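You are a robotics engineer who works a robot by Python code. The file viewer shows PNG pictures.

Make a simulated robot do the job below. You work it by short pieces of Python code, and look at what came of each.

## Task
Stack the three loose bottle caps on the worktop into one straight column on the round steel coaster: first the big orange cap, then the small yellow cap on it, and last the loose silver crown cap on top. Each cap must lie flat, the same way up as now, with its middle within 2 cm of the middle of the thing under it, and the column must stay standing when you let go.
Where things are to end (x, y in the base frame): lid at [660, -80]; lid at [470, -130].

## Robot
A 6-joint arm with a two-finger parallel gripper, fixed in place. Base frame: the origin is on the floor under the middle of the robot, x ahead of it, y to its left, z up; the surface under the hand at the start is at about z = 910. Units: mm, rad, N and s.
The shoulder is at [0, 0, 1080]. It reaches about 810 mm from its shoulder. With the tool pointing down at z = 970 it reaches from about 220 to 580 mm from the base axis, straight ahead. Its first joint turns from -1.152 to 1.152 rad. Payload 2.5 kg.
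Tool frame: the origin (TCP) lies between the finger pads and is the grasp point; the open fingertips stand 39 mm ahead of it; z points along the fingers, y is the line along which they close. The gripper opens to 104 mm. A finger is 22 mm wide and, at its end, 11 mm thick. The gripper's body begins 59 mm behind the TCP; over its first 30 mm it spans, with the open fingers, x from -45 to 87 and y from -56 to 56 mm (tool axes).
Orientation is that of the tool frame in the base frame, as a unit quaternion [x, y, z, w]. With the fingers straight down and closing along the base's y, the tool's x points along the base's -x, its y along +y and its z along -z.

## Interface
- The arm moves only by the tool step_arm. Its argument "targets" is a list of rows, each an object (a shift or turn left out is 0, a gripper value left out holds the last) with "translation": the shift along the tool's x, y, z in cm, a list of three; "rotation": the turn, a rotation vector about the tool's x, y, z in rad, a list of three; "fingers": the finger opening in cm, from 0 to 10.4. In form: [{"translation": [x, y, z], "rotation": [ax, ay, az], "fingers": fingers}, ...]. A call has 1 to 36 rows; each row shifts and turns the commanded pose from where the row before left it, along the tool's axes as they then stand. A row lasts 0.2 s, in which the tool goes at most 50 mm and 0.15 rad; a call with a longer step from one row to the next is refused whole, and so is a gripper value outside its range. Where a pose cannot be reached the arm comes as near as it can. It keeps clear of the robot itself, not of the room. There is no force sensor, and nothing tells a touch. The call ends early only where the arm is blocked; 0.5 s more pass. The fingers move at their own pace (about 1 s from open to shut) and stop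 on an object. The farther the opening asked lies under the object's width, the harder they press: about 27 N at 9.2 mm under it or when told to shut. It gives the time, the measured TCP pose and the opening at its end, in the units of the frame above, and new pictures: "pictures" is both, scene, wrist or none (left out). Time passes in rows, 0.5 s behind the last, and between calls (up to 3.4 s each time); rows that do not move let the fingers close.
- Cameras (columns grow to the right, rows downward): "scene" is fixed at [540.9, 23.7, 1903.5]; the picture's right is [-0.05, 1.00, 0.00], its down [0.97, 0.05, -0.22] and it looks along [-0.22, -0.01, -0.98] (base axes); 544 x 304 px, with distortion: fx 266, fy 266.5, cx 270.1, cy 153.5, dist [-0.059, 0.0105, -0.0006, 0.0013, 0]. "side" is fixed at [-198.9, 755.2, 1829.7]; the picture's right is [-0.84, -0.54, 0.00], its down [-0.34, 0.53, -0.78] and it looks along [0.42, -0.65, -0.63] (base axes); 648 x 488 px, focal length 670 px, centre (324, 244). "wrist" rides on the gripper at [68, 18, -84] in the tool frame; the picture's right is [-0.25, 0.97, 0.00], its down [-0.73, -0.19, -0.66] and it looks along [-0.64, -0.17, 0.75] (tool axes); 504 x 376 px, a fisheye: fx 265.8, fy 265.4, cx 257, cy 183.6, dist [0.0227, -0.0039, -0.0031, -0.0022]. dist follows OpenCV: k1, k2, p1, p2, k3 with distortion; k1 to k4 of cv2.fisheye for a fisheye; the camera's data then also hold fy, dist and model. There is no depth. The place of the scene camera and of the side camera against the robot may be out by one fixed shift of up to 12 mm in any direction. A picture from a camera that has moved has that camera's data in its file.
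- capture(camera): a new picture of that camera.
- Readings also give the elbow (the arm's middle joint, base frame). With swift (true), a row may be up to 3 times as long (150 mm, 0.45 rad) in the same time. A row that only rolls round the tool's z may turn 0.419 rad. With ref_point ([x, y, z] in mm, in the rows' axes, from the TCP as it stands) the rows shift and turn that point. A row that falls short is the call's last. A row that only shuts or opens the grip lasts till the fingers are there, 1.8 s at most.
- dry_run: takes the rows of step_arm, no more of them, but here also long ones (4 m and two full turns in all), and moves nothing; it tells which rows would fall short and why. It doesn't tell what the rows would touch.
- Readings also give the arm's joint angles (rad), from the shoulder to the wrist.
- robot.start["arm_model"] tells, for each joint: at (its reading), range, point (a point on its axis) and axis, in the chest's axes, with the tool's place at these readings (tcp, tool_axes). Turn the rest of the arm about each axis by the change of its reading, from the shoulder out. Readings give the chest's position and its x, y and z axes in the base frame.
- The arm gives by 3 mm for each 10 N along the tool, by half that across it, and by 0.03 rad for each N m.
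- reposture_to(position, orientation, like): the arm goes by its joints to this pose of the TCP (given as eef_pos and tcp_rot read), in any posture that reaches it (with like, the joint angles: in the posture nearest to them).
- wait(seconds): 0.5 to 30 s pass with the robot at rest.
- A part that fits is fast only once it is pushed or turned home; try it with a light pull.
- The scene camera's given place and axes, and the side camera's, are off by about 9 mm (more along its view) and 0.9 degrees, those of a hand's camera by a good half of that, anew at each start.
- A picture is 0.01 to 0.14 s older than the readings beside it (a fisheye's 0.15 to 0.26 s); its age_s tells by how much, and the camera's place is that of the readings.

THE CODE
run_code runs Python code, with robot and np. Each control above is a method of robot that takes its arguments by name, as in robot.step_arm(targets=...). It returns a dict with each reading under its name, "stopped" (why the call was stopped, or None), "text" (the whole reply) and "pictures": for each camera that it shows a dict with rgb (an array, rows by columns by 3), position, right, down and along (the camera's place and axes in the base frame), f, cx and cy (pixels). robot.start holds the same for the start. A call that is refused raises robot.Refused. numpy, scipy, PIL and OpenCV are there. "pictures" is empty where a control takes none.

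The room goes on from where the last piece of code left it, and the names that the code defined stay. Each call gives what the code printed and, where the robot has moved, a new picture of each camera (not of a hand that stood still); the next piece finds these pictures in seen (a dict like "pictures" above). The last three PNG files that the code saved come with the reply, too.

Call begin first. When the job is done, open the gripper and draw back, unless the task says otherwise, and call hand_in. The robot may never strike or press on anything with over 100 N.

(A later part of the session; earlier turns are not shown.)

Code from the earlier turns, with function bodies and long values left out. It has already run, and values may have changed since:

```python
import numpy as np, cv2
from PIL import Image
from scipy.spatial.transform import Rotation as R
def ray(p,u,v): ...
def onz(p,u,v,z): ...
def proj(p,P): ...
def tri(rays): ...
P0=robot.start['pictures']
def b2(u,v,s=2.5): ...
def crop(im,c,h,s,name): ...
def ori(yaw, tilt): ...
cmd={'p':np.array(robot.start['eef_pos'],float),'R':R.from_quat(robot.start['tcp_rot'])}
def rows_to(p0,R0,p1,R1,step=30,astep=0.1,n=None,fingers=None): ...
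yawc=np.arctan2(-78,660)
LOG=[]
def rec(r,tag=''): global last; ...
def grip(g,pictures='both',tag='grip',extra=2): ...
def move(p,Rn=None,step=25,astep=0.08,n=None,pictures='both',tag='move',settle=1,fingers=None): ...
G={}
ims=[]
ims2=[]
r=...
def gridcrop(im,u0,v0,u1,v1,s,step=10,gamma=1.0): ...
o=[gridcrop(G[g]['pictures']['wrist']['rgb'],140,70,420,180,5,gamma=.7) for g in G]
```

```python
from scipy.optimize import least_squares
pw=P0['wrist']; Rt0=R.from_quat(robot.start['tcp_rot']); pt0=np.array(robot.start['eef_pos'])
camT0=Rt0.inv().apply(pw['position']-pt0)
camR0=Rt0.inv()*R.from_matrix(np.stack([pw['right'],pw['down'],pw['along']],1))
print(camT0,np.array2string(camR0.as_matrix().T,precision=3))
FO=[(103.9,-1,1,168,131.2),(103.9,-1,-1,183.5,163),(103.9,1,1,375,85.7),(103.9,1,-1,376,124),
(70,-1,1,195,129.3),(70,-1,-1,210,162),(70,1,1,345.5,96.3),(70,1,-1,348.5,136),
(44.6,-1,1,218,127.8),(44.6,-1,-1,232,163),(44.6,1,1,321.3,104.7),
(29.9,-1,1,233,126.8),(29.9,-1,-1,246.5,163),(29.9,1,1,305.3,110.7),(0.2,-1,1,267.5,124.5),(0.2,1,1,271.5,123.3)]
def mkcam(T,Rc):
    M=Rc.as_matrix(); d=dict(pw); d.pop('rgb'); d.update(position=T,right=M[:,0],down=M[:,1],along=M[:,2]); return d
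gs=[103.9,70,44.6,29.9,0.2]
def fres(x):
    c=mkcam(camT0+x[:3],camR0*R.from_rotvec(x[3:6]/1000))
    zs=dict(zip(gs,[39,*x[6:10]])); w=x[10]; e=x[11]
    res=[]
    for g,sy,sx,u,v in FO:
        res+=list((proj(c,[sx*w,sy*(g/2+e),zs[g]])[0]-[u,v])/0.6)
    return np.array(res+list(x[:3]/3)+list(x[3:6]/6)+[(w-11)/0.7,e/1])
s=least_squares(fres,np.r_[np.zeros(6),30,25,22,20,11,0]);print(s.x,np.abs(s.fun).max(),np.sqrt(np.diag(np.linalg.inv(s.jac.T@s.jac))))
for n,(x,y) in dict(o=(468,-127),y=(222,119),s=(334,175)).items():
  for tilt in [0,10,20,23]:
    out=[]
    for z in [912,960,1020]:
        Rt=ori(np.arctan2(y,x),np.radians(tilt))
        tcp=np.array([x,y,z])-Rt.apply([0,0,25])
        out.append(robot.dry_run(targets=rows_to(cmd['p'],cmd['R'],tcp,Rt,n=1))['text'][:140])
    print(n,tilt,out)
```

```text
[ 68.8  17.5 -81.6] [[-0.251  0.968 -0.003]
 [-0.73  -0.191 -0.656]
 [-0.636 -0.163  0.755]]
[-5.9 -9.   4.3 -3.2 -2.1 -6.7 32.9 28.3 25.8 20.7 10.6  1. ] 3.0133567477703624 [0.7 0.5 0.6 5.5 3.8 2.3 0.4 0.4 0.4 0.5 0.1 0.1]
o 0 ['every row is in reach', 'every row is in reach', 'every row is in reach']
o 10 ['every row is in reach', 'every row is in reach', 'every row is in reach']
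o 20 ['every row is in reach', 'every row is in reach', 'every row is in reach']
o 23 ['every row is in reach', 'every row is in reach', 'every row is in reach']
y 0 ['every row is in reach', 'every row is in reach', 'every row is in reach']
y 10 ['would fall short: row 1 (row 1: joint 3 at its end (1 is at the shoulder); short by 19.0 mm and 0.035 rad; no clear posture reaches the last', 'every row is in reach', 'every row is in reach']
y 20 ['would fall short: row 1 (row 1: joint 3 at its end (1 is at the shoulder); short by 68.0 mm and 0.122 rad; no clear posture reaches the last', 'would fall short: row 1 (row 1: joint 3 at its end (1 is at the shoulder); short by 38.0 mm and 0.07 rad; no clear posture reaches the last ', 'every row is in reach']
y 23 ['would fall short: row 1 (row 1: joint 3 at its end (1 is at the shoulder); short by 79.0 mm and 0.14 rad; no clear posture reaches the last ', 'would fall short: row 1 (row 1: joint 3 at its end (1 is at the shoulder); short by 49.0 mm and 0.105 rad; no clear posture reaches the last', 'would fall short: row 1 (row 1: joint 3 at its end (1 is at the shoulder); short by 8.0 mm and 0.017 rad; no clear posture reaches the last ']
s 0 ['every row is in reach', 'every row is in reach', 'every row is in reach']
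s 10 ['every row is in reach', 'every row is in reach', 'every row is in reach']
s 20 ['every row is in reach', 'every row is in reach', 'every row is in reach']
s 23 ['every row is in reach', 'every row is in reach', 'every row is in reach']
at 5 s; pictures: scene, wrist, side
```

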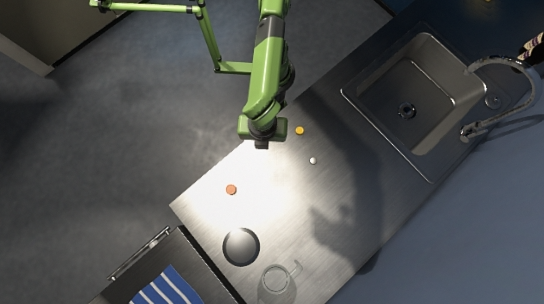

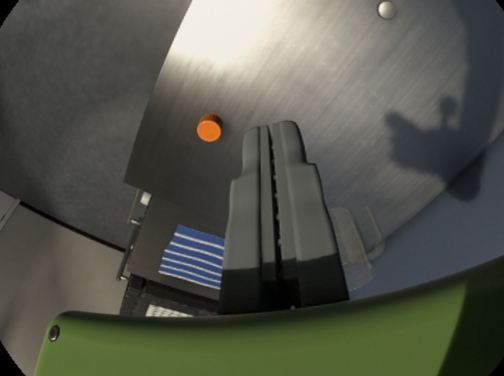

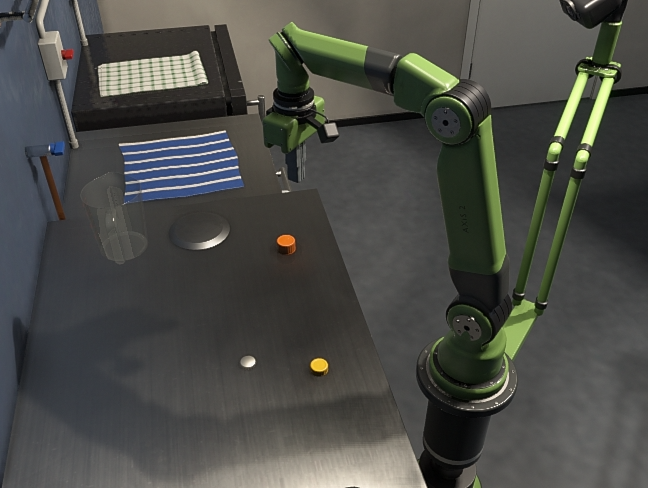

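```python
V=[]
def view(tag):
    r=robot.capture(camera='wrist')
    V.append(dict(tag=tag,p=np.array(last['eef_pos']),R=R.from_quat(last['tcp_rot']),pic=r['pictures']['wrist'],cp=cmd['p'].copy(),cR=cmd['R'],gap=last['finger_gap'],q=last['joint angles']))
    return V[-1]
grip(104,pictures='none'); view('start')
O=np.array([468,-127,930.])
def aim(P,yaw,tilt,d,off=(0,0)):
    Rt=ori(np.radians(yaw),np.radians(tilt))
    return np.array(P)-Rt.apply([off[0],off[1],d]),Rt
for a in [(-15,0,180),(-15,21,150),(-15,21,85),(30,10,100),(70,0,100),(-15,0,85),(-60,10,100),(-100,0,100)]:
    p,Rt=aim(O,*a)
    move(p,Rt,pictures='none',tag=str(a),settle=2); view(str(a))
def sheet(vs,name,nc=3):
    ims=[v['pic']['rgb'] for v in vs]
    while len(ims)%nc: ims.append(np.zeros_like(ims[0]))
    Image.fromarray(np.vstack([np.hstack(ims[i:i+nc]) for i in range(0,len(ims),nc)])).save(name)
sheet(V,'a.png')
for v in V:
    pc=v['pic']; print(v['R'].inv().apply(pc['position']-v['p']),((v['R']*camR0).inv()*R.from_matrix(np.stack([pc['right'],pc['down'],pc['along']],1))).as_rotvec()*1000)
```

```text
grip t 6.8 pos [349.9, -12.1, 1215.9] err [0. 0. 0.] rerr(mrad) [0. 0. 0.] gap 104.3 stopped None
(-15, 0, 180) t 8.9 pos [468.2, -126.9, 1109.9] err [ 0.2  0.1 -0.1] rerr(mrad) [ 3.7 -2.5 -1.1] gap 104.3 stopped None
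(-15, 21, 150) t 10.7 pos [415.8, -112.4, 1068.6] err [-0.3  0.7 -1.4] rerr(mrad) [1.6 1.2 1. ] gap 104.3 stopped None
(-15, 21, 85) t 11.9 pos [438.7, -119.1, 1008.1] err [ 0.1  0.  -1.3] rerr(mrad) [1.6 1.2 1. ] gap 104.3 stopped None
(30, 10, 100) t 14.6 pos [453.0, -137.1, 1028.5] err [ 0.  -1.4  0. ] rerr(mrad) [ 1.4 -1.3 -1.4] gap 104.3 stopped None
(70, 0, 100) t 16.9 pos [468.1, -125.7, 1029.7] err [ 0.1  1.3 -0.3] rerr(mrad) [-3.8 -5.1  0.9] gap 104.3 stopped None
(-15, 0, 85) t 21.3 pos [467.9, -127.3, 1014.8] err [-0.1 -0.3 -0.2] rerr(mrad) [0.3 2.  1.2] gap 104.3 stopped None
(-60, 10, 100) t 24.0 pos [459.7, -112.2, 1026.7] err [ 0.4 -0.2 -1.8] rerr(mrad) [ 4.8 -1.6  2.5] gap 104.3 stopped None
(-100, 0, 100) t 26.3 pos [468.5, -127.1, 1028.2] err [ 0.5 -0.1 -1.8] rerr(mrad) [-1.3  1.5  0.4] gap 104.3 stopped None
[ 68.8  17.5 -81.6] [-0.   0.  -0.1]
[ 68.4  16.8 -81.7] [ 1.1 -2.9 -1.1]
[ 67.9  16.3 -83.2] [-2.7 -3.8  2.5]
[ 68.7  16.7 -83.5] [-2.4 -4.5  0.8]
[ 67.9  18.7 -81.8] [-2.5 -2.2  1.2]
[ 68.4  18.8 -82.2] [ 0.1 -0.5  1.4]
[ 67.8  18.2 -82.2] [-4.6 -2.2 -0.4]
[ 68.5  16.8 -83.2] [-4.1 -3.  -2.2]
[ 67.4  17.2 -83. ] [-0.9 -2.6 -0.9]
at 26 s; pictures: scene, wrist, side, a.png
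```

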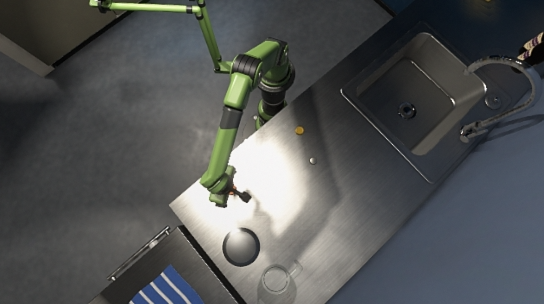

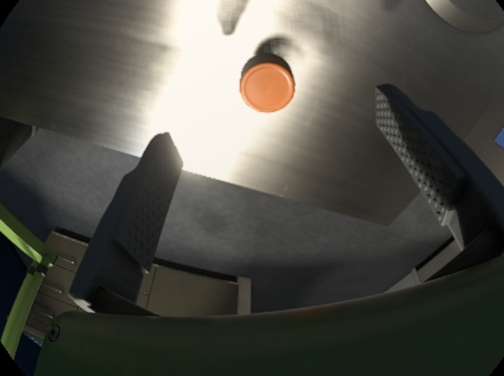

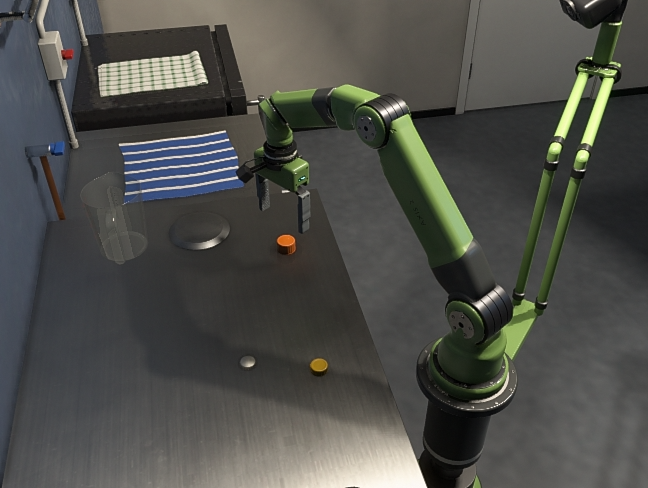

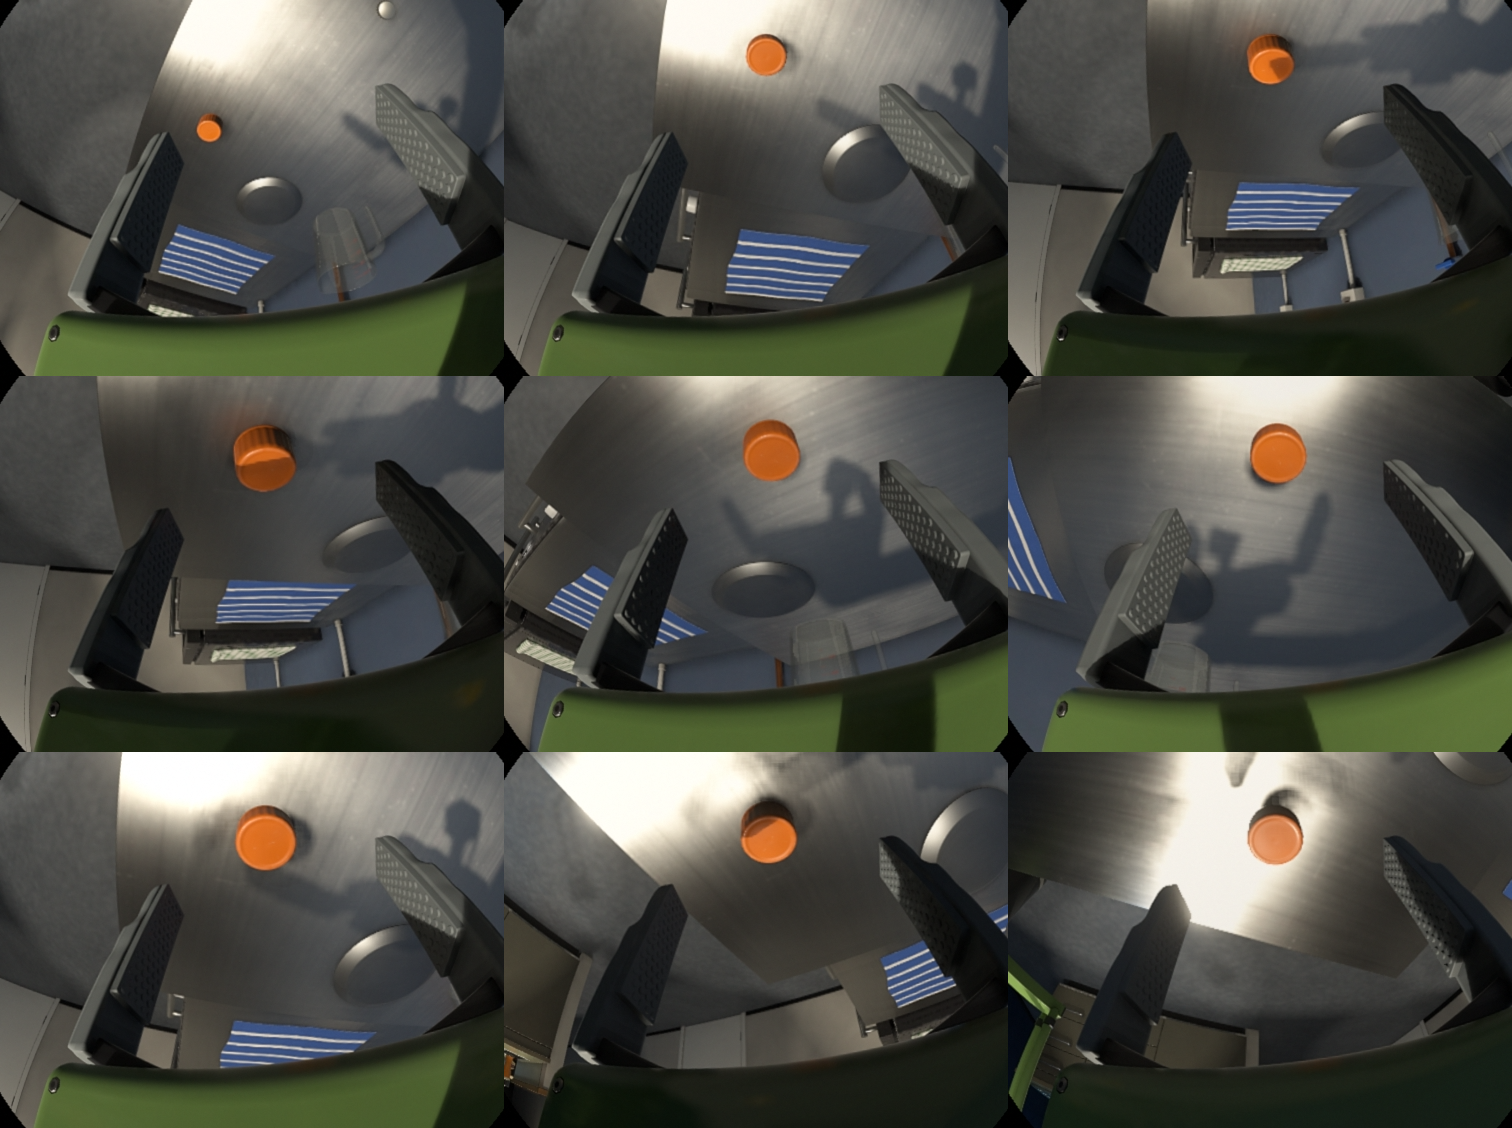

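```python
p,Rt=aim(O,-15,10,150); move(p,Rt,pictures='none',settle=2); view('o150')
Cc=np.array([660,-77,920.])
for P,a in [((600,-75,920),(-7,15,170)),(Cc,(-7,25,150)),(Cc,(-7,23,90)),((640,-90,920),(-35,25,110)),((640,-80,920),(20,25,110)),((480,20,920),(0,0,200))]:
    p,Rt=aim(P,*a)
    move(p,Rt,pictures='none',tag=str(a),settle=2); view(str(a))
S=np.array([334,175,915.]);Y=np.array([222,119,922.])
for P,a in [(S,(28,21,130)),(S,(28,21,80)),(S,(-20,5,100)),(S,(80,5,100)),(Y,(90,10,110)),(Y,(28,0,100)),(Y,(-30,0,110))]:
    p,Rt=aim(P,*a)
    move(p,Rt,pictures='none',tag=str(a),settle=2); view(str(a))
sheet(V[9:16],'a.png');sheet(V[16:],'b.png')
```

```text
move t 30.6 pos [442.0, -119.7, 1075.7] err [-0.8  0.6 -2. ] rerr(mrad) [2.8 0.5 0.4] gap 104.3 stopped None
(-7, 15, 170) t 32.4 pos [556.0, -69.3, 1083.0] err [-0.3  0.3 -1.2] rerr(mrad) [-0.3 -1.3  1.1] gap 104.3 stopped None
(-7, 25, 150) t 33.4 pos [595.9, -68.2, 1055.2] err [-1.2  1.1 -0.7] rerr(mrad) [-0.1  2.3  3.2] gap 104.3 stopped None
(-7, 23, 90) t 34.5 pos [624.8, -71.8, 1001.3] err [-0.3  0.9 -1.5] rerr(mrad) [-1.8  2.   1.2] gap 104.3 stopped None
(-35, 25, 110) t 36.4 pos [601.6, -62.0, 1018.5] err [-0.3  1.3 -1.2] rerr(mrad) [ 1.  -1.6  3.4] gap 104.3 stopped None
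(20, 25, 110) t 39.3 pos [595.8, -96.7, 1019.4] err [-0.5 -0.8 -0.3] rerr(mrad) [ 2.4 -1.5  3.5] gap 104.3 stopped None
(0, 0, 200) t 41.6 pos [479.5, 20.3, 1119.9] err [-0.5  0.3 -0.1] rerr(mrad) [-4. -4.  0.] gap 104.3 stopped None
(28, 21, 130) t 44.2 pos [292.4, 153.8, 1034.9] err [-0.5  0.7 -1.5] rerr(mrad) [ 2.3 -1.8  0.5] gap 104.3 stopped None
(28, 21, 80) t 45.2 pos [307.9, 160.9, 990.0] err [-0.8 -0.6  0.3] rerr(mrad) [ 2.3 -1.8  0.5] gap 104.3 stopped None
(-20, 5, 100) t 48.1 pos [325.5, 178.3, 1014.3] err [-0.3  0.3 -0.3] rerr(mrad) [-1.2 -1.9 -1. ] gap 104.3 stopped None
(80, 5, 100) t 53.0 pos [331.6, 165.6, 1013.5] err [-0.9 -0.8 -1.1] rerr(mrad) [-3.7 -2.2  4.4] gap 104.3 stopped None
(90, 10, 110) t 54.7 pos [220.8, 99.6, 1029.0] err [-1.2 -0.3 -1.3] rerr(mrad) [ 1.2 -3.1  2.6] gap 104.3 stopped None
(28, 0, 100) t 58.0 pos [222.2, 117.5, 1021.2] err [ 0.2 -1.5 -0.8] rerr(mrad) [ 2.9 -3.4  4.2] gap 104.3 stopped None
(-30, 0, 110) t 61.1 pos [221.0, 118.5, 1032.7] err [-1.  -0.5  0.7] rerr(mrad) [-0.5 -1.9  1.6] gap 104.3 stopped None
at 61 s; pictures: scene, wrist, side, a.png, b.png
```

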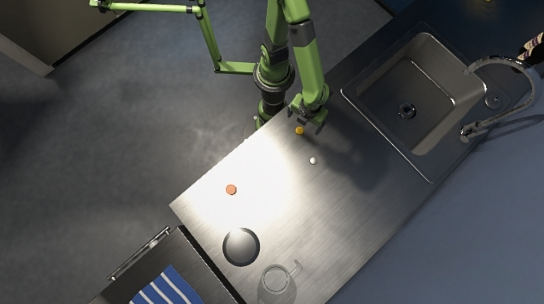

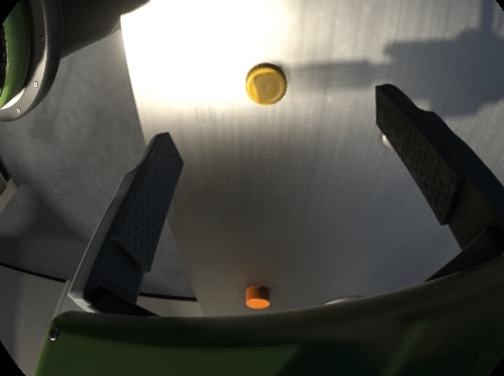

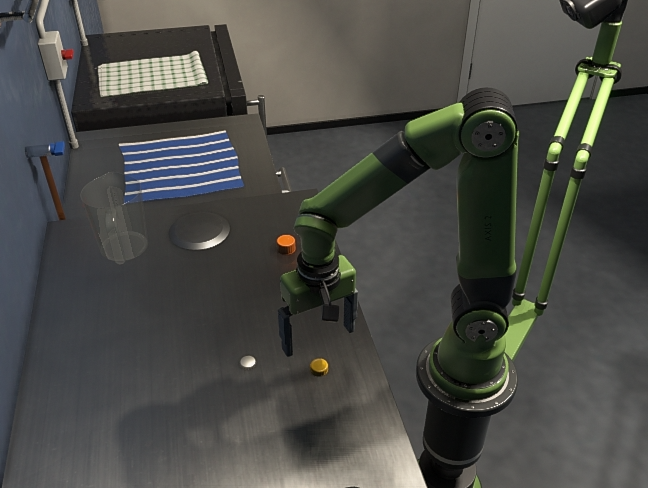

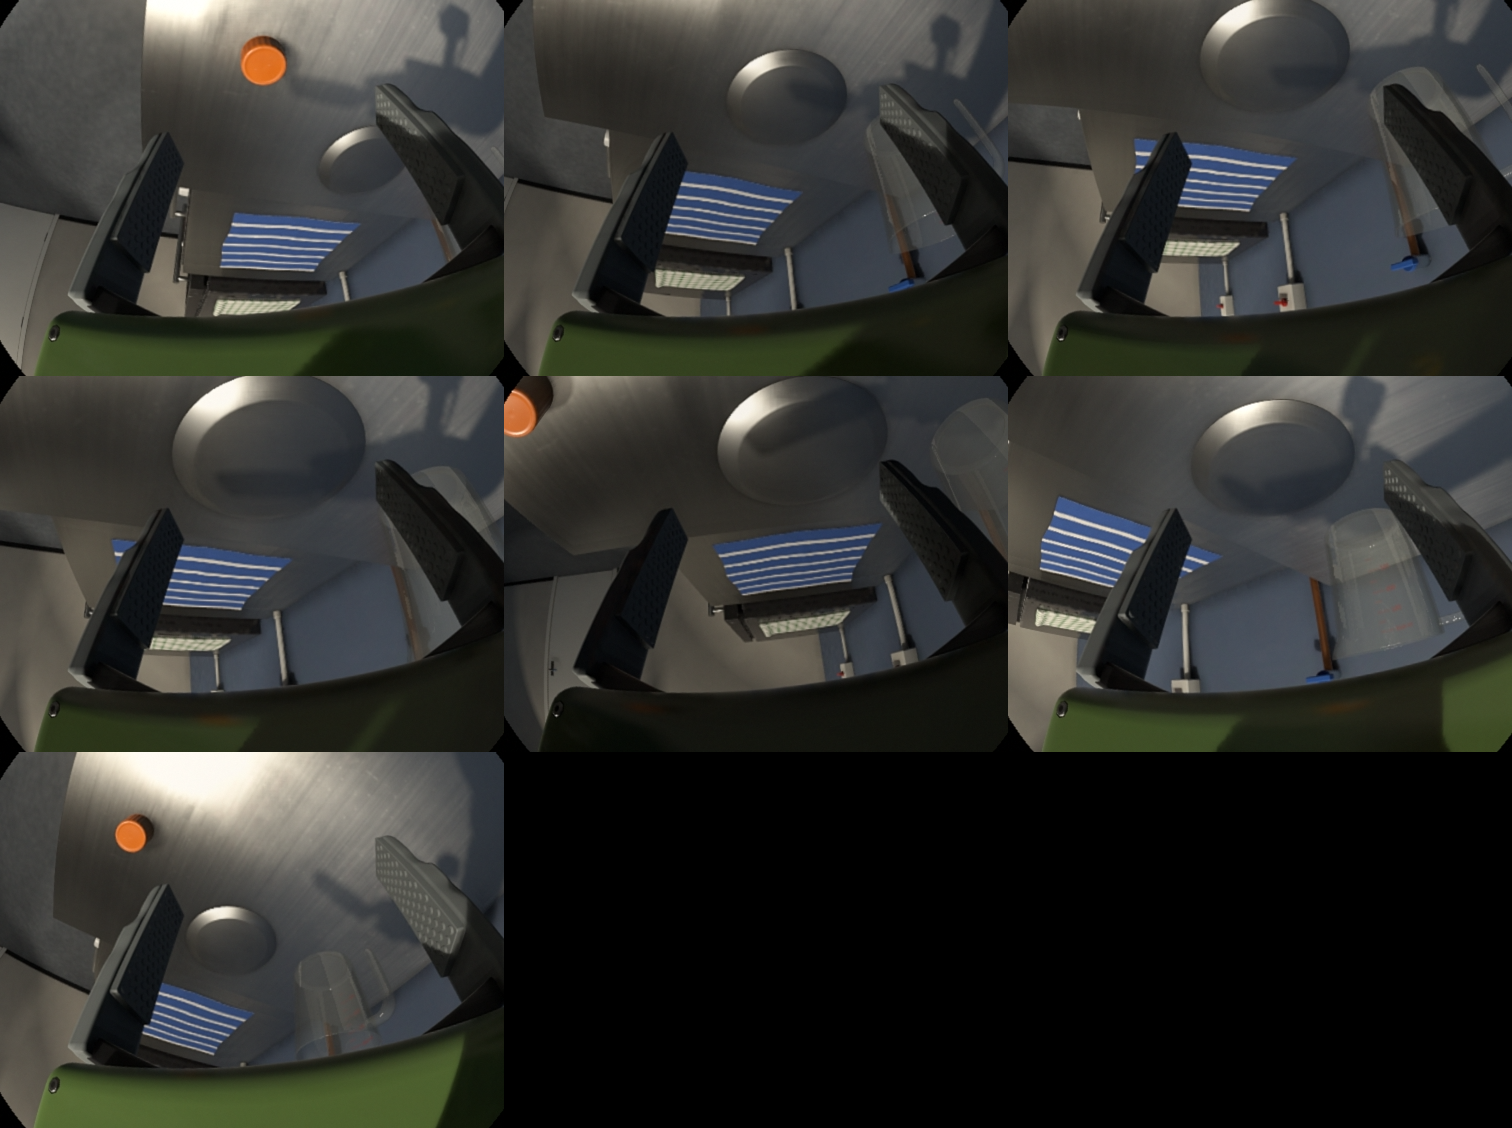

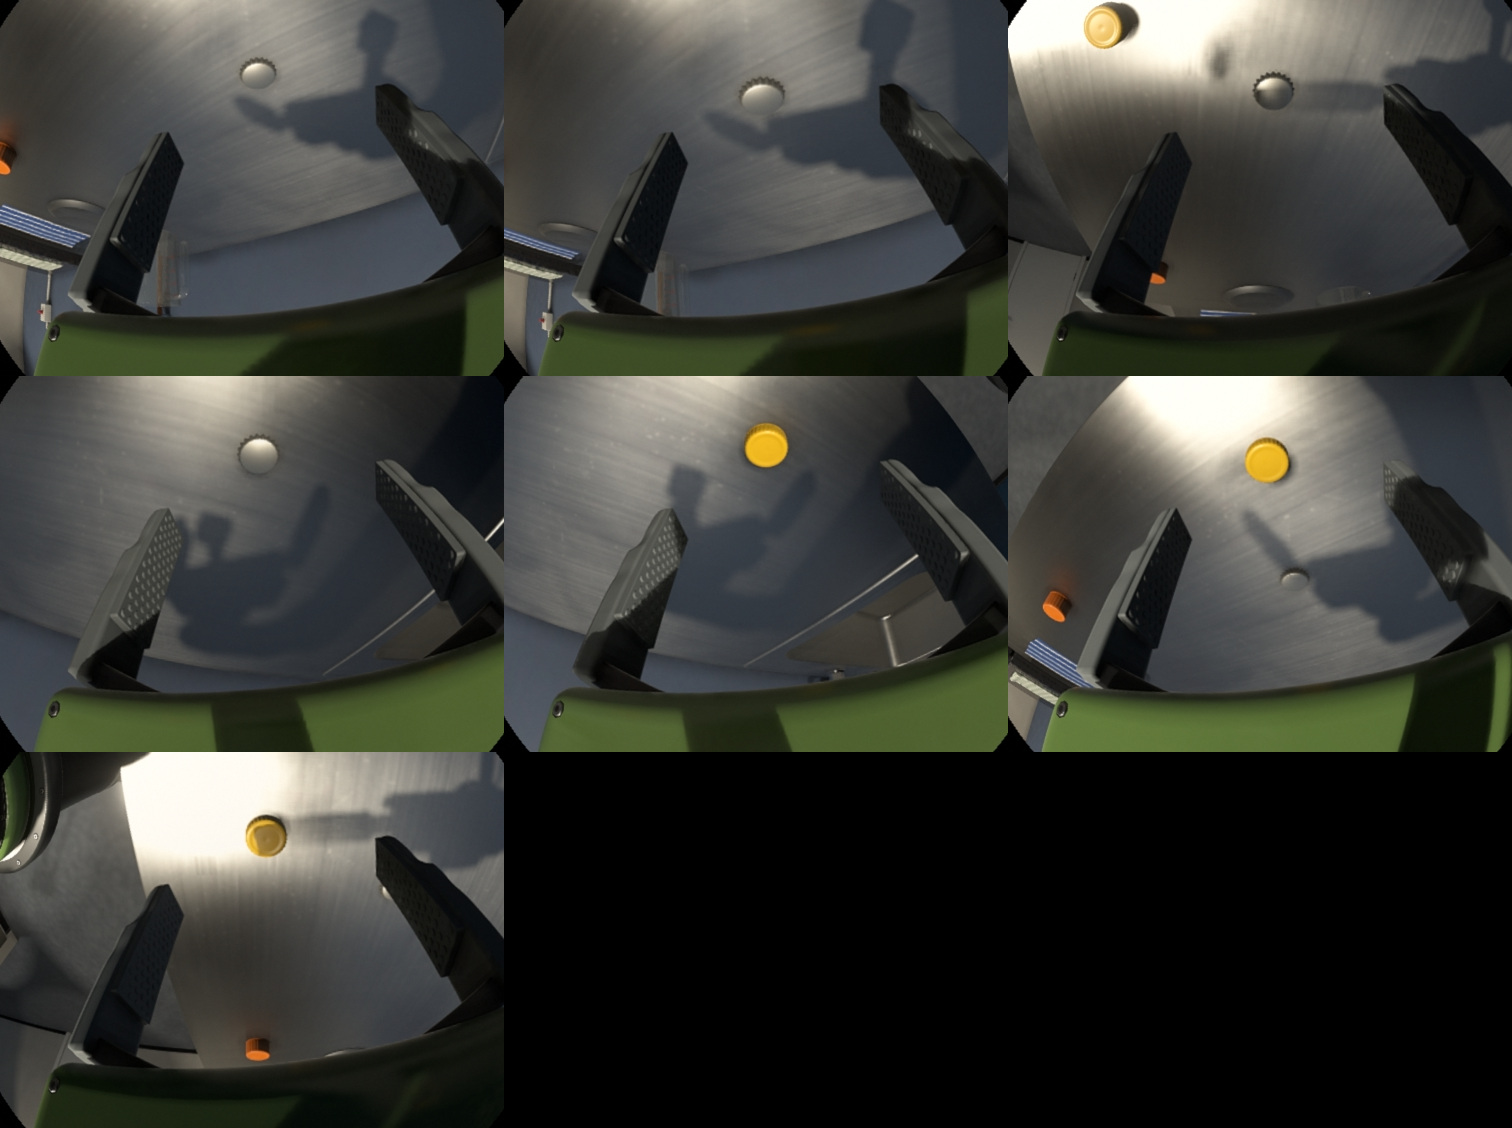

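```python
camT0=np.mean([v['R'].inv().apply(v['pic']['position']-v['p']) for v in V],0)
def picR(pc): return R.from_matrix(np.stack([pc['right'],pc['down'],pc['along']],1))
camR0=R.concatenate([v['R'].inv()*picR(v['pic']) for v in V]).mean()
def toolpose(v):
    Rc=picR(v['pic'])*camR0.inv()
    Rm=R.concatenate([Rc,v['R']]).mean()
    p=(v['p']+v['pic']['position']-Rm.apply(camT0))/2
    return p,Rm
def seg(im,kind,c,h=45,s=4):
    u0,v0=max(int(c[0])-h,0),max(int(c[1])-h,0)
    x=cv2.resize(im[v0:int(c[1])+h,u0:int(c[0])+h],None,fx=s,fy=s,interpolation=cv2.INTER_CUBIC).astype(float)
    r,g,b=x[...,0],x[...,1],x[...,2]
    sat=(r-b)/(r+8)
    m=(sat>0.42)&(r>25)
    n,lab,st,ce=cv2.connectedComponentsWithStats(m.astype(np.uint8))
    if n<2: return None
    k=1+np.argmax(st[1:,4]); m=(lab==k).astype(np.uint8)
    cs=max(cv2.findContours(m,cv2.RETR_EXTERNAL,cv2.CHAIN_APPROX_NONE)[0],key=len)[:,0]
    return (cs+.5)/s-.5+[u0,v0]
ang=np.linspace(0,2*np.pi,16,endpoint=False);DIRS=np.stack([np.cos(ang),np.sin(ang)],1)
th=np.linspace(0,2*np.pi,72,endpoint=False)
def circ(x,y,z,r): return np.stack([x+r*np.cos(th),y+r*np.sin(th),z+0*th],1)
SIL=[];tiles=[]
for kind,P,idx in [('o',O,[0,1,2,3,4,5,6,7,8,9,15,21,22]),('y',Y,[18,20,21,22])]:
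    for i in idx:
        pc=V[i]['pic'];c=proj(pc,P)[0]
        cs=seg(pc['rgb'],kind,c,h=55)
        SIL.append((kind,i,(cs@DIRS.T).max(0)))
        big=cv2.resize(pc['rgb'],None,fx=3,fy=3,interpolation=cv2.INTER_CUBIC).copy()
        cv2.polylines(big,[((cs+.5)*3).astype(np.int32)],True,(0,255,255),1)
        big=np.pad(big,((120,120),(120,120),(0,0)));m=(cs.mean(0)*3).astype(int)
        tiles.append(big[m[1]:m[1]+240,m[0]:m[0]+240])
def tile(tiles,name,nc=6):
    tiles=list(tiles)
    while len(tiles)%nc: tiles.append(np.zeros_like(tiles[0]))
    Image.fromarray(np.vstack([np.hstack(tiles[i:i+nc]) for i in range(0,len(tiles),nc)])).save(name)
tile(tiles,'a.png')
```

```text
at 61 s; pictures: a.png
```

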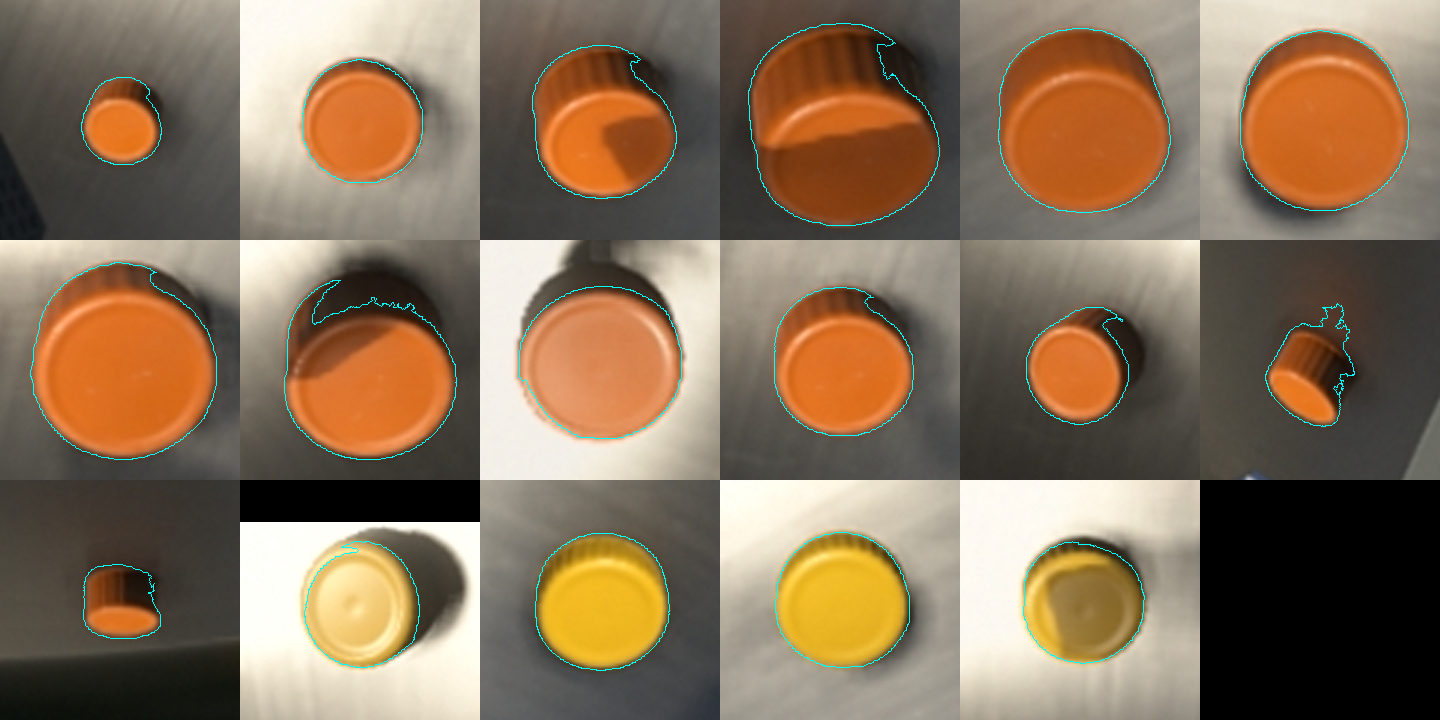

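```python
TW={0:dict(NL=(178,226),NR=(274,256),FL=(159,272),FR=(237,293)),1:dict(NL=(237,230),NR=(365,246),FL=(221,294),FR=(319,301)),
2:dict(NL=(231,183),NR=(350,188),FL=(218,229),FR=(307,230)),3:dict(NL=(229,205),FL=(216,247),FR=(309,247)),4:dict(NL=(89,190),NR=(204,256),FL=(42,233)),
9:dict(NL=(235,213),NR=(360,224),FL=(221,268),FR=(314,271)),10:dict(NR=(298,192),FR=(252,245)),11:dict(NL=(126,139),NR=(288,158),FR=(242,211)),
12:dict(NL=(111,164),NR=(291,184),FR=(241,234)),13:dict(NL=(210,168),NR=(377,148),FL=(225,219),FR=(348,205)),14:dict(NL=(51,120),NR=(214,180),FL=(33,192)),15:dict(NR=(253,261),FR=(214,302))}
KN=['NL','NR','FL','FR']
tw0=np.array([tri([ray(V[i]['pic'],*d[k]) for i,d in TW.items() if k in d])[0] for k in KN])
drop={('o',0):[13,14,15],('o',1):[12,13,14,15],('o',2):[13,14,15],('o',3):[13,14,15],('o',6):[13,14,15],('o',7):[11,12,13,14,15],('o',8):[9,10,11,12,13,14,15],('o',9):[13,14,15],('o',15):[12,13,14,15,0,1],('o',21):[10,11,12,13,14,15,0,1],('o',22):[13,14,15],('y',18):list(range(6,15)),('y',22):[11,12,13,14,15]}
TP=[toolpose(v) for v in V]
used=sorted(set([i for _,i,_ in SIL])|set(TW))
def cam_of(x,p,Rm):
    return mkcam(p+Rm.apply(camT0+x[:3]),Rm*camR0*R.from_rotvec(x[3:6]/1000))
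def bres(x,usef=1):
    c=mkcam(camT0+x[:3],camR0*R.from_rotvec(x[3:6]/1000))
    zs=dict(zip(gs,[39,*x[6:10]])); w=x[10]; e=x[11]
    res=[]
    for g,sy,sx,u,v in FO:
        res+=list((proj(c,[sx*w,sy*(g/2+e),zs[g]])[0]-[u,v])/(0.8 if usef else 80))
    res+=list(x[:3]/6)+list(x[3:6]/8)+[(w-11)/0.7,e/1]
    zt=x[12];cap={'o':x[13:17],'y':x[17:21]};tw=x[21:33].reshape(4,3);dv=x[33:].reshape(-1,6)
    cams={i:cam_of(x,TP[i][0]+dv[k,:3],R.from_rotvec(dv[k,3:]/1000)*TP[i][1]) for k,i in enumerate(used)}
    for kind,i,sup in SIL:
        a=cap[kind]
        pts=proj(cams[i],np.vstack([circ(a[0],a[1],zt,a[3]),circ(a[0],a[1],a[2]-1,a[3]),circ(a[0],a[1],a[2],a[3]-1)]))
        d=((pts@DIRS.T).max(0)+0.3-sup)/0.7
        res+=[d[k] for k in range(16) if k not in drop.get((kind,i),[])]
    for i,d in TW.items():
        for k,uv in d.items(): res+=list((proj(cams[i],tw[KN.index(k)])[0]-np.array(uv)+.5)/1.2)
    res+=list((dv/[.5,.5,.5,1.5,1.5,1.5]).ravel())
    return np.array(res)
x0=np.r_[np.zeros(6),33,28,26,21,11,1,910,468,-127,933,19,222,119,922,15,tw0.ravel(),np.zeros(6*len(used))]
for usef in (0,1):
    s=least_squares(bres,x0,args=(usef,),loss='soft_l1',max_nfev=25)
    sd=np.sqrt(np.diag(np.linalg.inv(s.jac.T@s.jac)))
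    print(usef,s.cost,len(s.fun));print(s.x[:21]);print(sd[:21]); x0=s.x
XB=s.x.copy()
print(XB[33:].reshape(-1,6).std(0))
```

```text
0 92.44730099142046 448
[  -6.2   -9.8    7.5    5.2    3.8   -6.3   34.5   29.6   27.2   21.8
   11.     0.   906.8  465.7 -128.8  932.1   19.   224.3  112.3  920.8
   15.1]
[ 0.7  0.6  2.   2.5  2.5  2.  35.7 41.2 40.7 49.7  0.7  1.   1.7  0.4
  0.4  1.7  0.1  0.6  0.5  2.2  0.3]
1 97.70481554890645 448
[  -6.4   -9.6    5.5    6.     3.5   -6.4   32.9   28.2   25.7   20.5
   10.5    0.8  908.3  465.7 -128.7  933.8   19.   224.4  112.4  922.5
   15.1]
[0.4 0.3 0.6 2.4 2.1 1.7 0.6 0.7 0.6 0.7 0.2 0.2 0.9 0.4 0.3 0.8 0.1 0.6
 0.5 1.4 0.3]
[0.6 0.5 0.3 0.3 0.5 0.4]
at 61 s; pictures: none, as the robot has not moved
```

```python
def vcam(v):
    p,Rm=toolpose(v); c=cam_of(XB,p,Rm); c['rgb']=v['pic']['rgb']; return c
def overlay(c,curves,ctr,h=60,s=4,gamma=0.7,size=None):
    uv=proj(c,ctr)[0];u0,v0=int(uv[0])-h,int(uv[1])-h
    im=np.pad(c['rgb'],((300,300),(300,300),(0,0)))[v0+300:v0+300+2*h,u0+300:u0+300+2*h]
    im=((im/255.)**gamma*255).astype(np.uint8)
    x=cv2.resize(im,None,fx=s,fy=s,interpolation=cv2.INTER_CUBIC).copy()
    for cv_ in curves:
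        for q in (proj(c,cv_)-[u0,v0]+.5)*s: cv2.circle(x,(int(q[0]),int(q[1])),1,(255,0,0),-1)
    return x
from scipy.ndimage import map_coordinates,gaussian_filter
from scipy.optimize import minimize
def edge_score(par,cams,grays):
    x,y,z,r=par;sc=0
    for c,g in zip(cams,grays):
        a=proj(c,circ(x,y,z,r));b=proj(c,circ(x,y,z,r+1));n=b-a
        t=np.roll(a,1,0)-np.roll(a,-1,0);n=np.stack([t[:,1],-t[:,0]],1);n/=np.linalg.norm(n,axis=1)[:,None]
        ok=(a[:,0]>3)&(a[:,0]<372)&(a[:,1]>3)
        f=lambda q:map_coordinates(g,[q[:,1],q[:,0]],order=1,mode='nearest')
        d=np.abs(f(a+n)-f(a-n)); sc+=np.sum(np.sqrt(d[ok]+1e-4))
    return -sc
ci=[0,4,10,11,12,13,14,15]
cams=[vcam(V[i]) for i in ci]
def fitc(par,cams,sig=(3,1.5,0.8)):
    for sg in sig:
        grays=[gaussian_filter(np.log(c['rgb'].mean(2)+10),sg) for c in cams]
        par=minimize(edge_score,par,args=(cams,grays),method='Nelder-Mead',options=dict(initial_simplex=np.vstack([par,par+np.eye(4)*sg]),xatol=.05)).x
    return par
Cout=fitc(np.array([660,-78,909,54.]),cams);print(Cout)
Cin=fitc(np.array([*Cout[:2],917,44.]),cams,(1.5,0.8));print(Cin)
tile([overlay(c,[circ(*Cout)[::2],circ(*Cin)[::2]],Cout[:3],h=110,s=2) for c in cams],'a.png',4)
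si=[16,17,18,19]
scams=[vcam(V[i]) for i in si]
Sx,_=tri([ray(c,*uv) for c,uv in zip(scams,[(258,74),(258.5,97),(265.5,93),(259,80)])]);print(Sx,_)
tile([overlay(c,[circ(Sx[0],Sx[1],908.5,15)[::3],circ(Sx[0],Sx[1],914.5,13)[::3]],Sx,h=35,s=8) for c in scams],'b.png',2)
```

```text
[665.1 -75.8 909.3  67.7]
[666.1 -76.  916.3  54. ]
[337.9 169.4 914.1] [0.5132215133689402, 0.1942963579902168, 0.7110448425614146, 0.48425923876922916]
at 61 s; pictures: a.png, b.png
```

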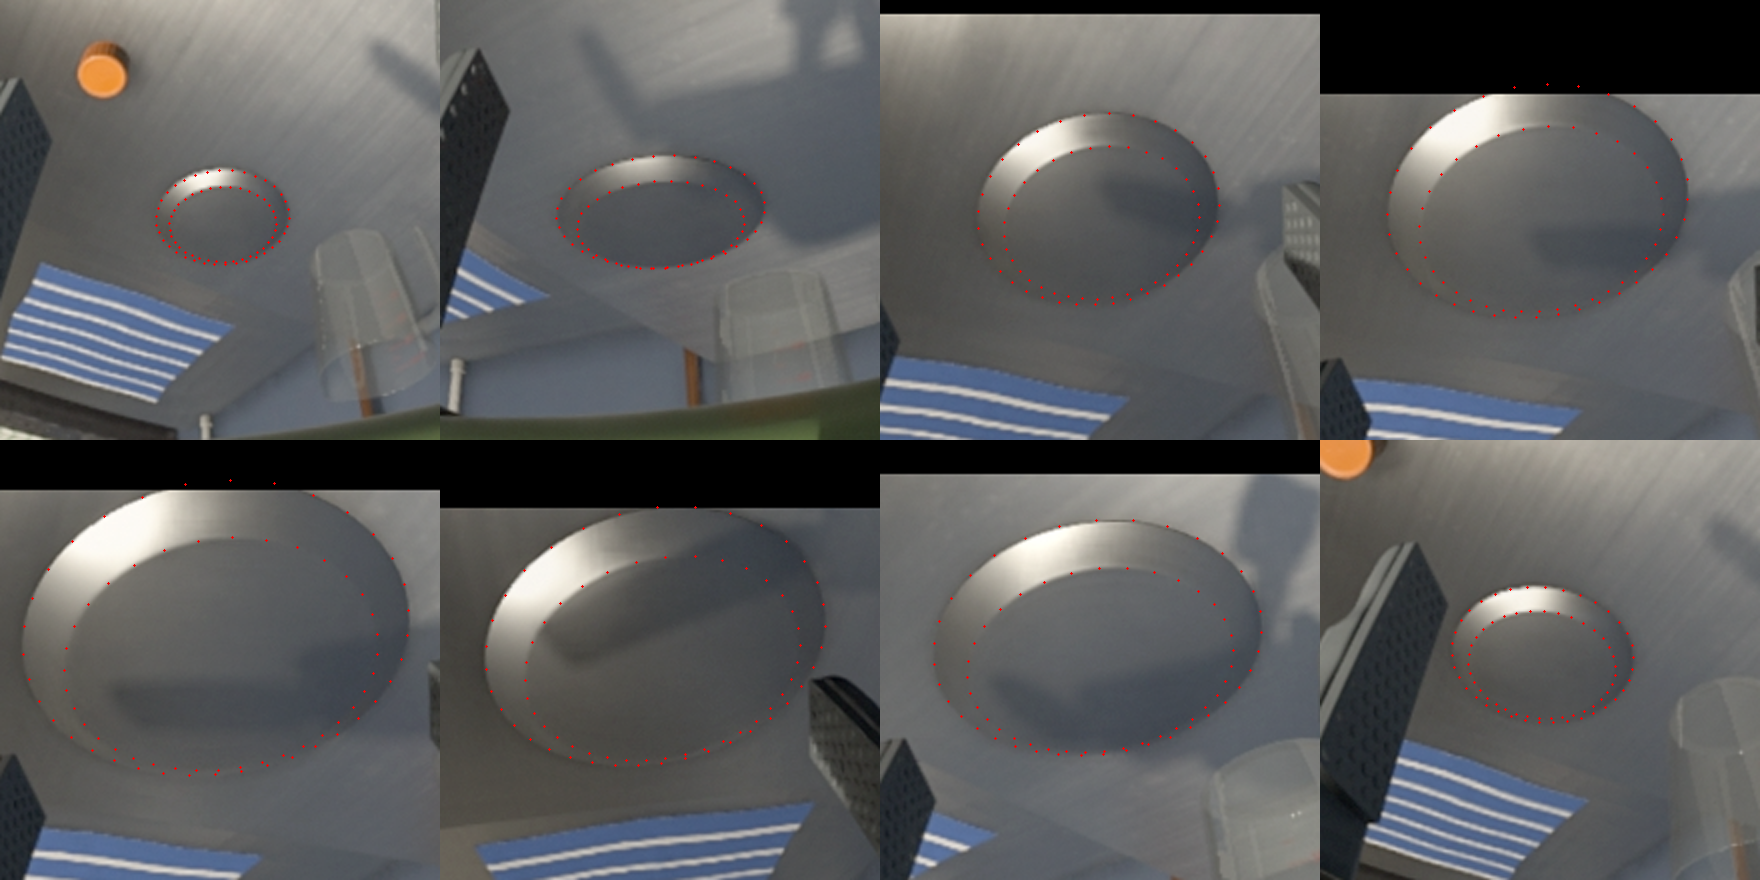

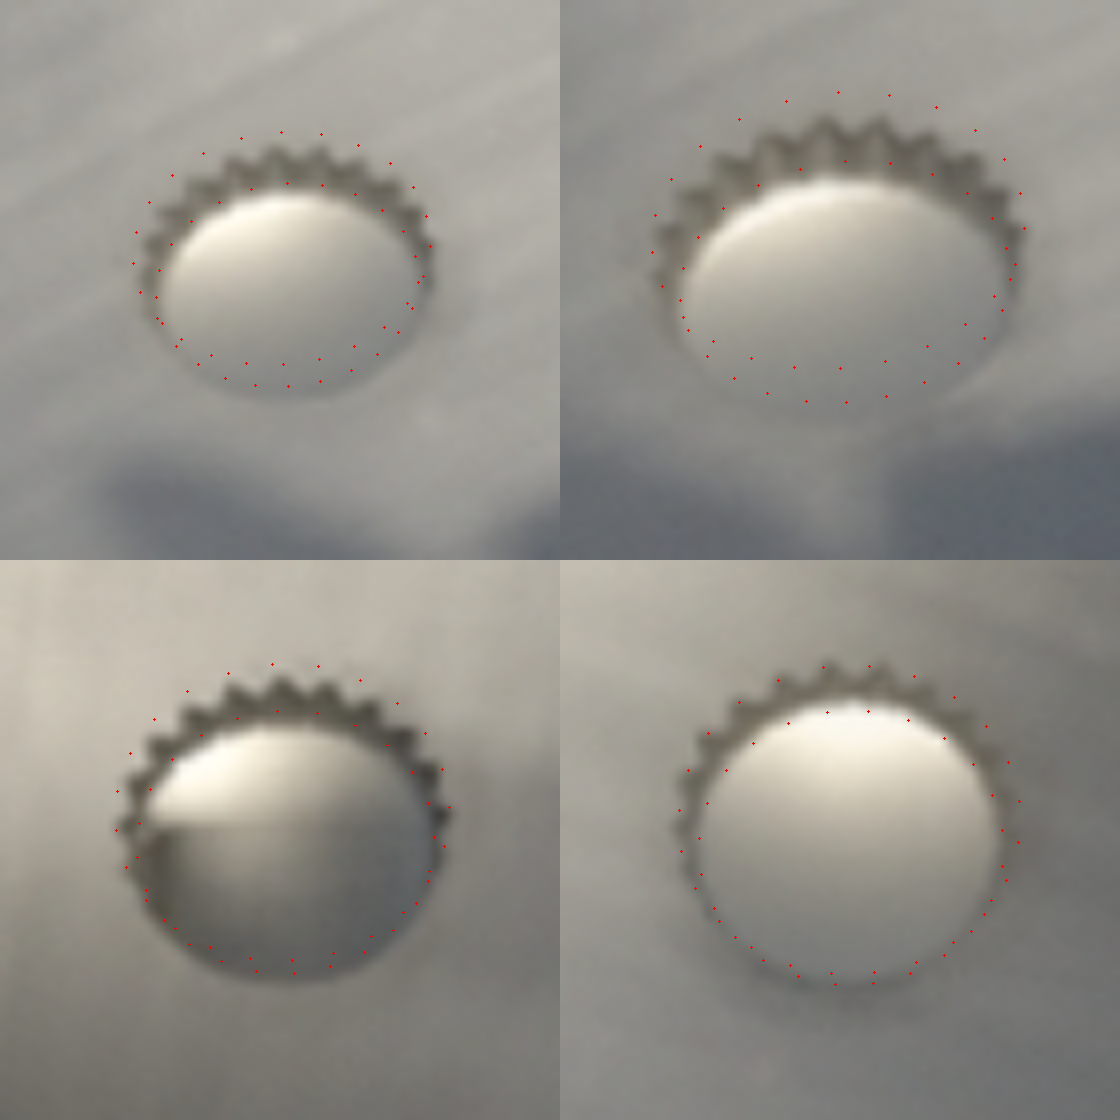

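```python
ZT=908.7
def ztip(g): return np.interp(g,[0,30,44.6,70,104],[20.5,25.7,28.2,32.9,39])
def grasp_pose(base,yaw,tilt,gap,d,hk):
    # base: middle of the cap's underside; lowest pad corner d behind the cap axis and hk over its underside
    Rt=ori(np.radians(yaw),np.radians(tilt))
    out=np.array([np.cos(np.radians(yaw)),np.sin(np.radians(yaw)),0])
    K=np.array(base,float)-d*out+[0,0,hk]
    return K-Rt.apply([10.5,0,ztip(gap)]),Rt
CO=np.array([665.3,-76,917.])
for tilt in (20,21,22,23,24,25):
    out=[]
    for z in (917,956,975,1000):
        p,Rt=grasp_pose([*CO[:2],z],-6.5,tilt,30,3,1)
        out.append(robot.dry_run(targets=rows_to(cmd['p'],cmd['R'],p,Rt,n=1))['text'][:85])
    print(tilt,out)
OB=np.array([465.7,-128.7,ZT])
pO,RO=grasp_pose(OB,-15,24,38,8,6)
move(cmd['p']+[40,0,30],pictures='none',fingers=5.6)
move(pO+[0,0,90],RO,pictures='none')
move(pO+[0,0,35],RO,settle=2); v=view('preO');c=vcam(v)
def cyl(b,r,h): return [circ(b[0],b[1],b[2],r)[::3],circ(b[0],b[1],b[2]+h,r)[::3]]
Image.fromarray(overlay(c,cyl(OB,19,25),OB+[0,0,15],h=110,s=4)).save('a.png')
```

```text
20 ['every row is in reach', 'would fall short: row 1 (row 1: the arm is stretched; short by 3.0 mm and 0.0 rad; no', 'would fall short: row 1 (row 1: the arm is stretched; short by 7.0 mm and 0.0 rad; no', 'would fall short: row 1 (row 1: the arm is stretched; short by 14.0 mm and 0.017 rad;']
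21 ['every row is in reach', 'every row is in reach', 'every row is in reach', 'would fall short: row 1 (row 1: the arm is stretched; short by 9.0 mm and 0.017 rad; ']
22 ['every row is in reach', 'every row is in reach', 'every row is in reach', 'would fall short: row 1 (row 1: the arm is stretched; short by 4.0 mm and 0.0 rad; no']
23 ['every row is in reach', 'every row is in reach', 'every row is in reach', 'every row is in reach']
24 ['every row is in reach', 'every row is in reach', 'every row is in reach', 'every row is in reach']
25 ['every row is in reach', 'every row is in reach', 'every row is in reach', 'every row is in reach']
move t 62.3 pos [261.2, 118.6, 1061.6] err [-0.8 -0.4 -0.4] rerr(mrad) [ 1.4 -2.4  1.6] gap 56.2 stopped None
move t 65.4 pos [457.2, -126.4, 1033.4] err [ 0.6 -0.1 -0.3] rerr(mrad) [-1.9  0.6  1. ] gap 56.2 stopped None
move t 66.4 pos [457.6, -126.5, 976.8] err [ 1.  -0.2 -1.9] rerr(mrad) [-4.1 -1.1  0.6] gap 56.2 stopped None
at 66 s; pictures: scene, wrist, side, a.png
```

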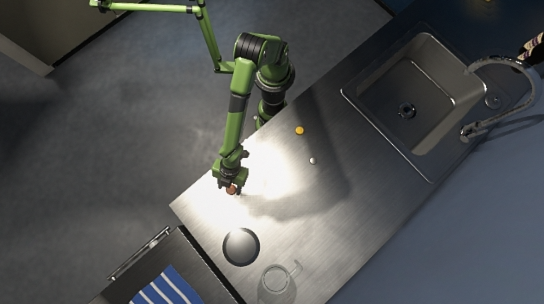

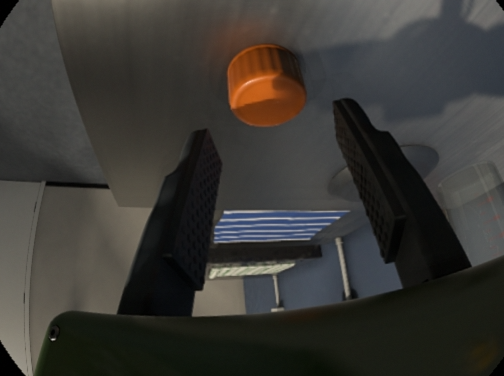

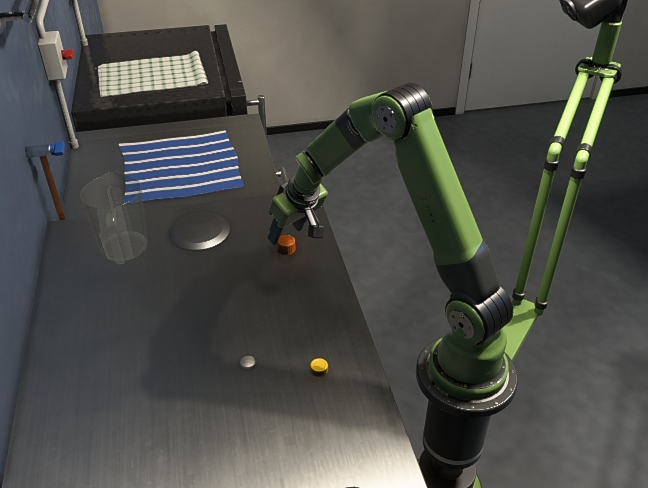

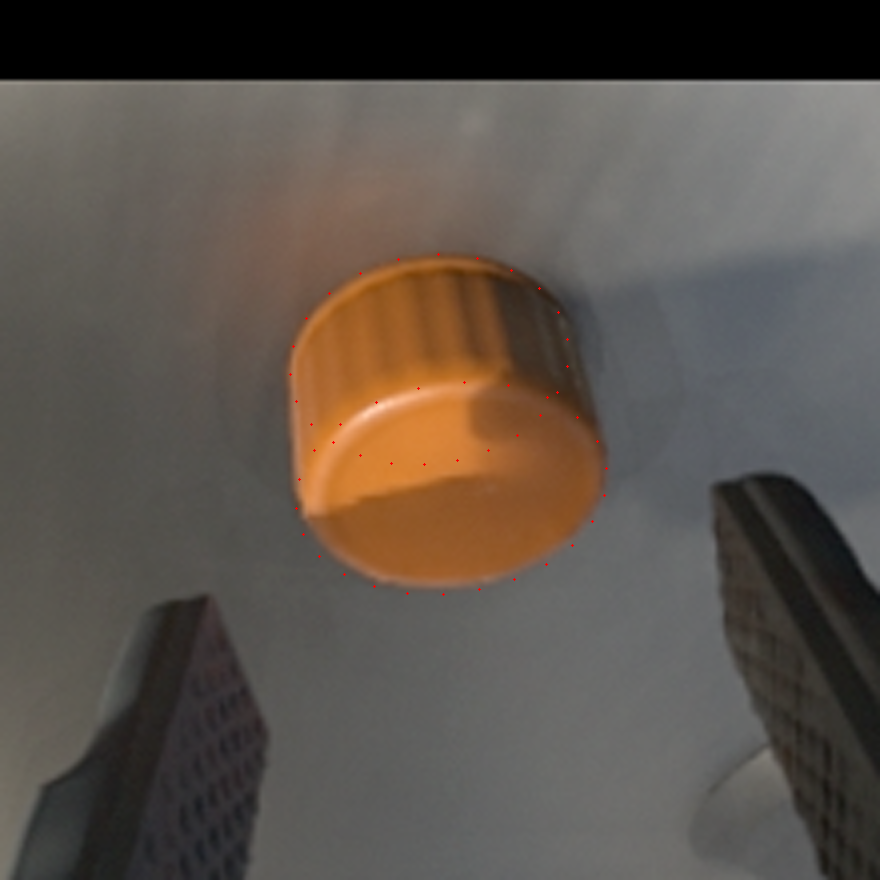

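```python
def Kpt(p,Rm,g): return p+Rm.apply([10.5,0,ztip(g)])
move(pO+[0,0,1],RO,step=10,settle=2,fingers=5.0); v=view('atO');c=vcam(v)
p,Rm=toolpose(v);print('K',Kpt(p,Rm,50),'cap in tool',Rm.inv().apply(OB+[0,0,12]-p))
Image.fromarray(overlay(c,cyl(OB,19,25),OB+[0,0,15],h=110,s=4)).save('a.png')
```

```text
move t 67.7 pos [457.0, -127.4, 943.4] err [ 0.4 -1.1 -1.3] rerr(mrad) [ 4.  -2.6  0.1] gap 49.5 stopped None
K [ 459.  -126.9  912.9] cap in tool [ 1.   0.  24.9]
at 68 s; pictures: scene, wrist, side, a.png
```

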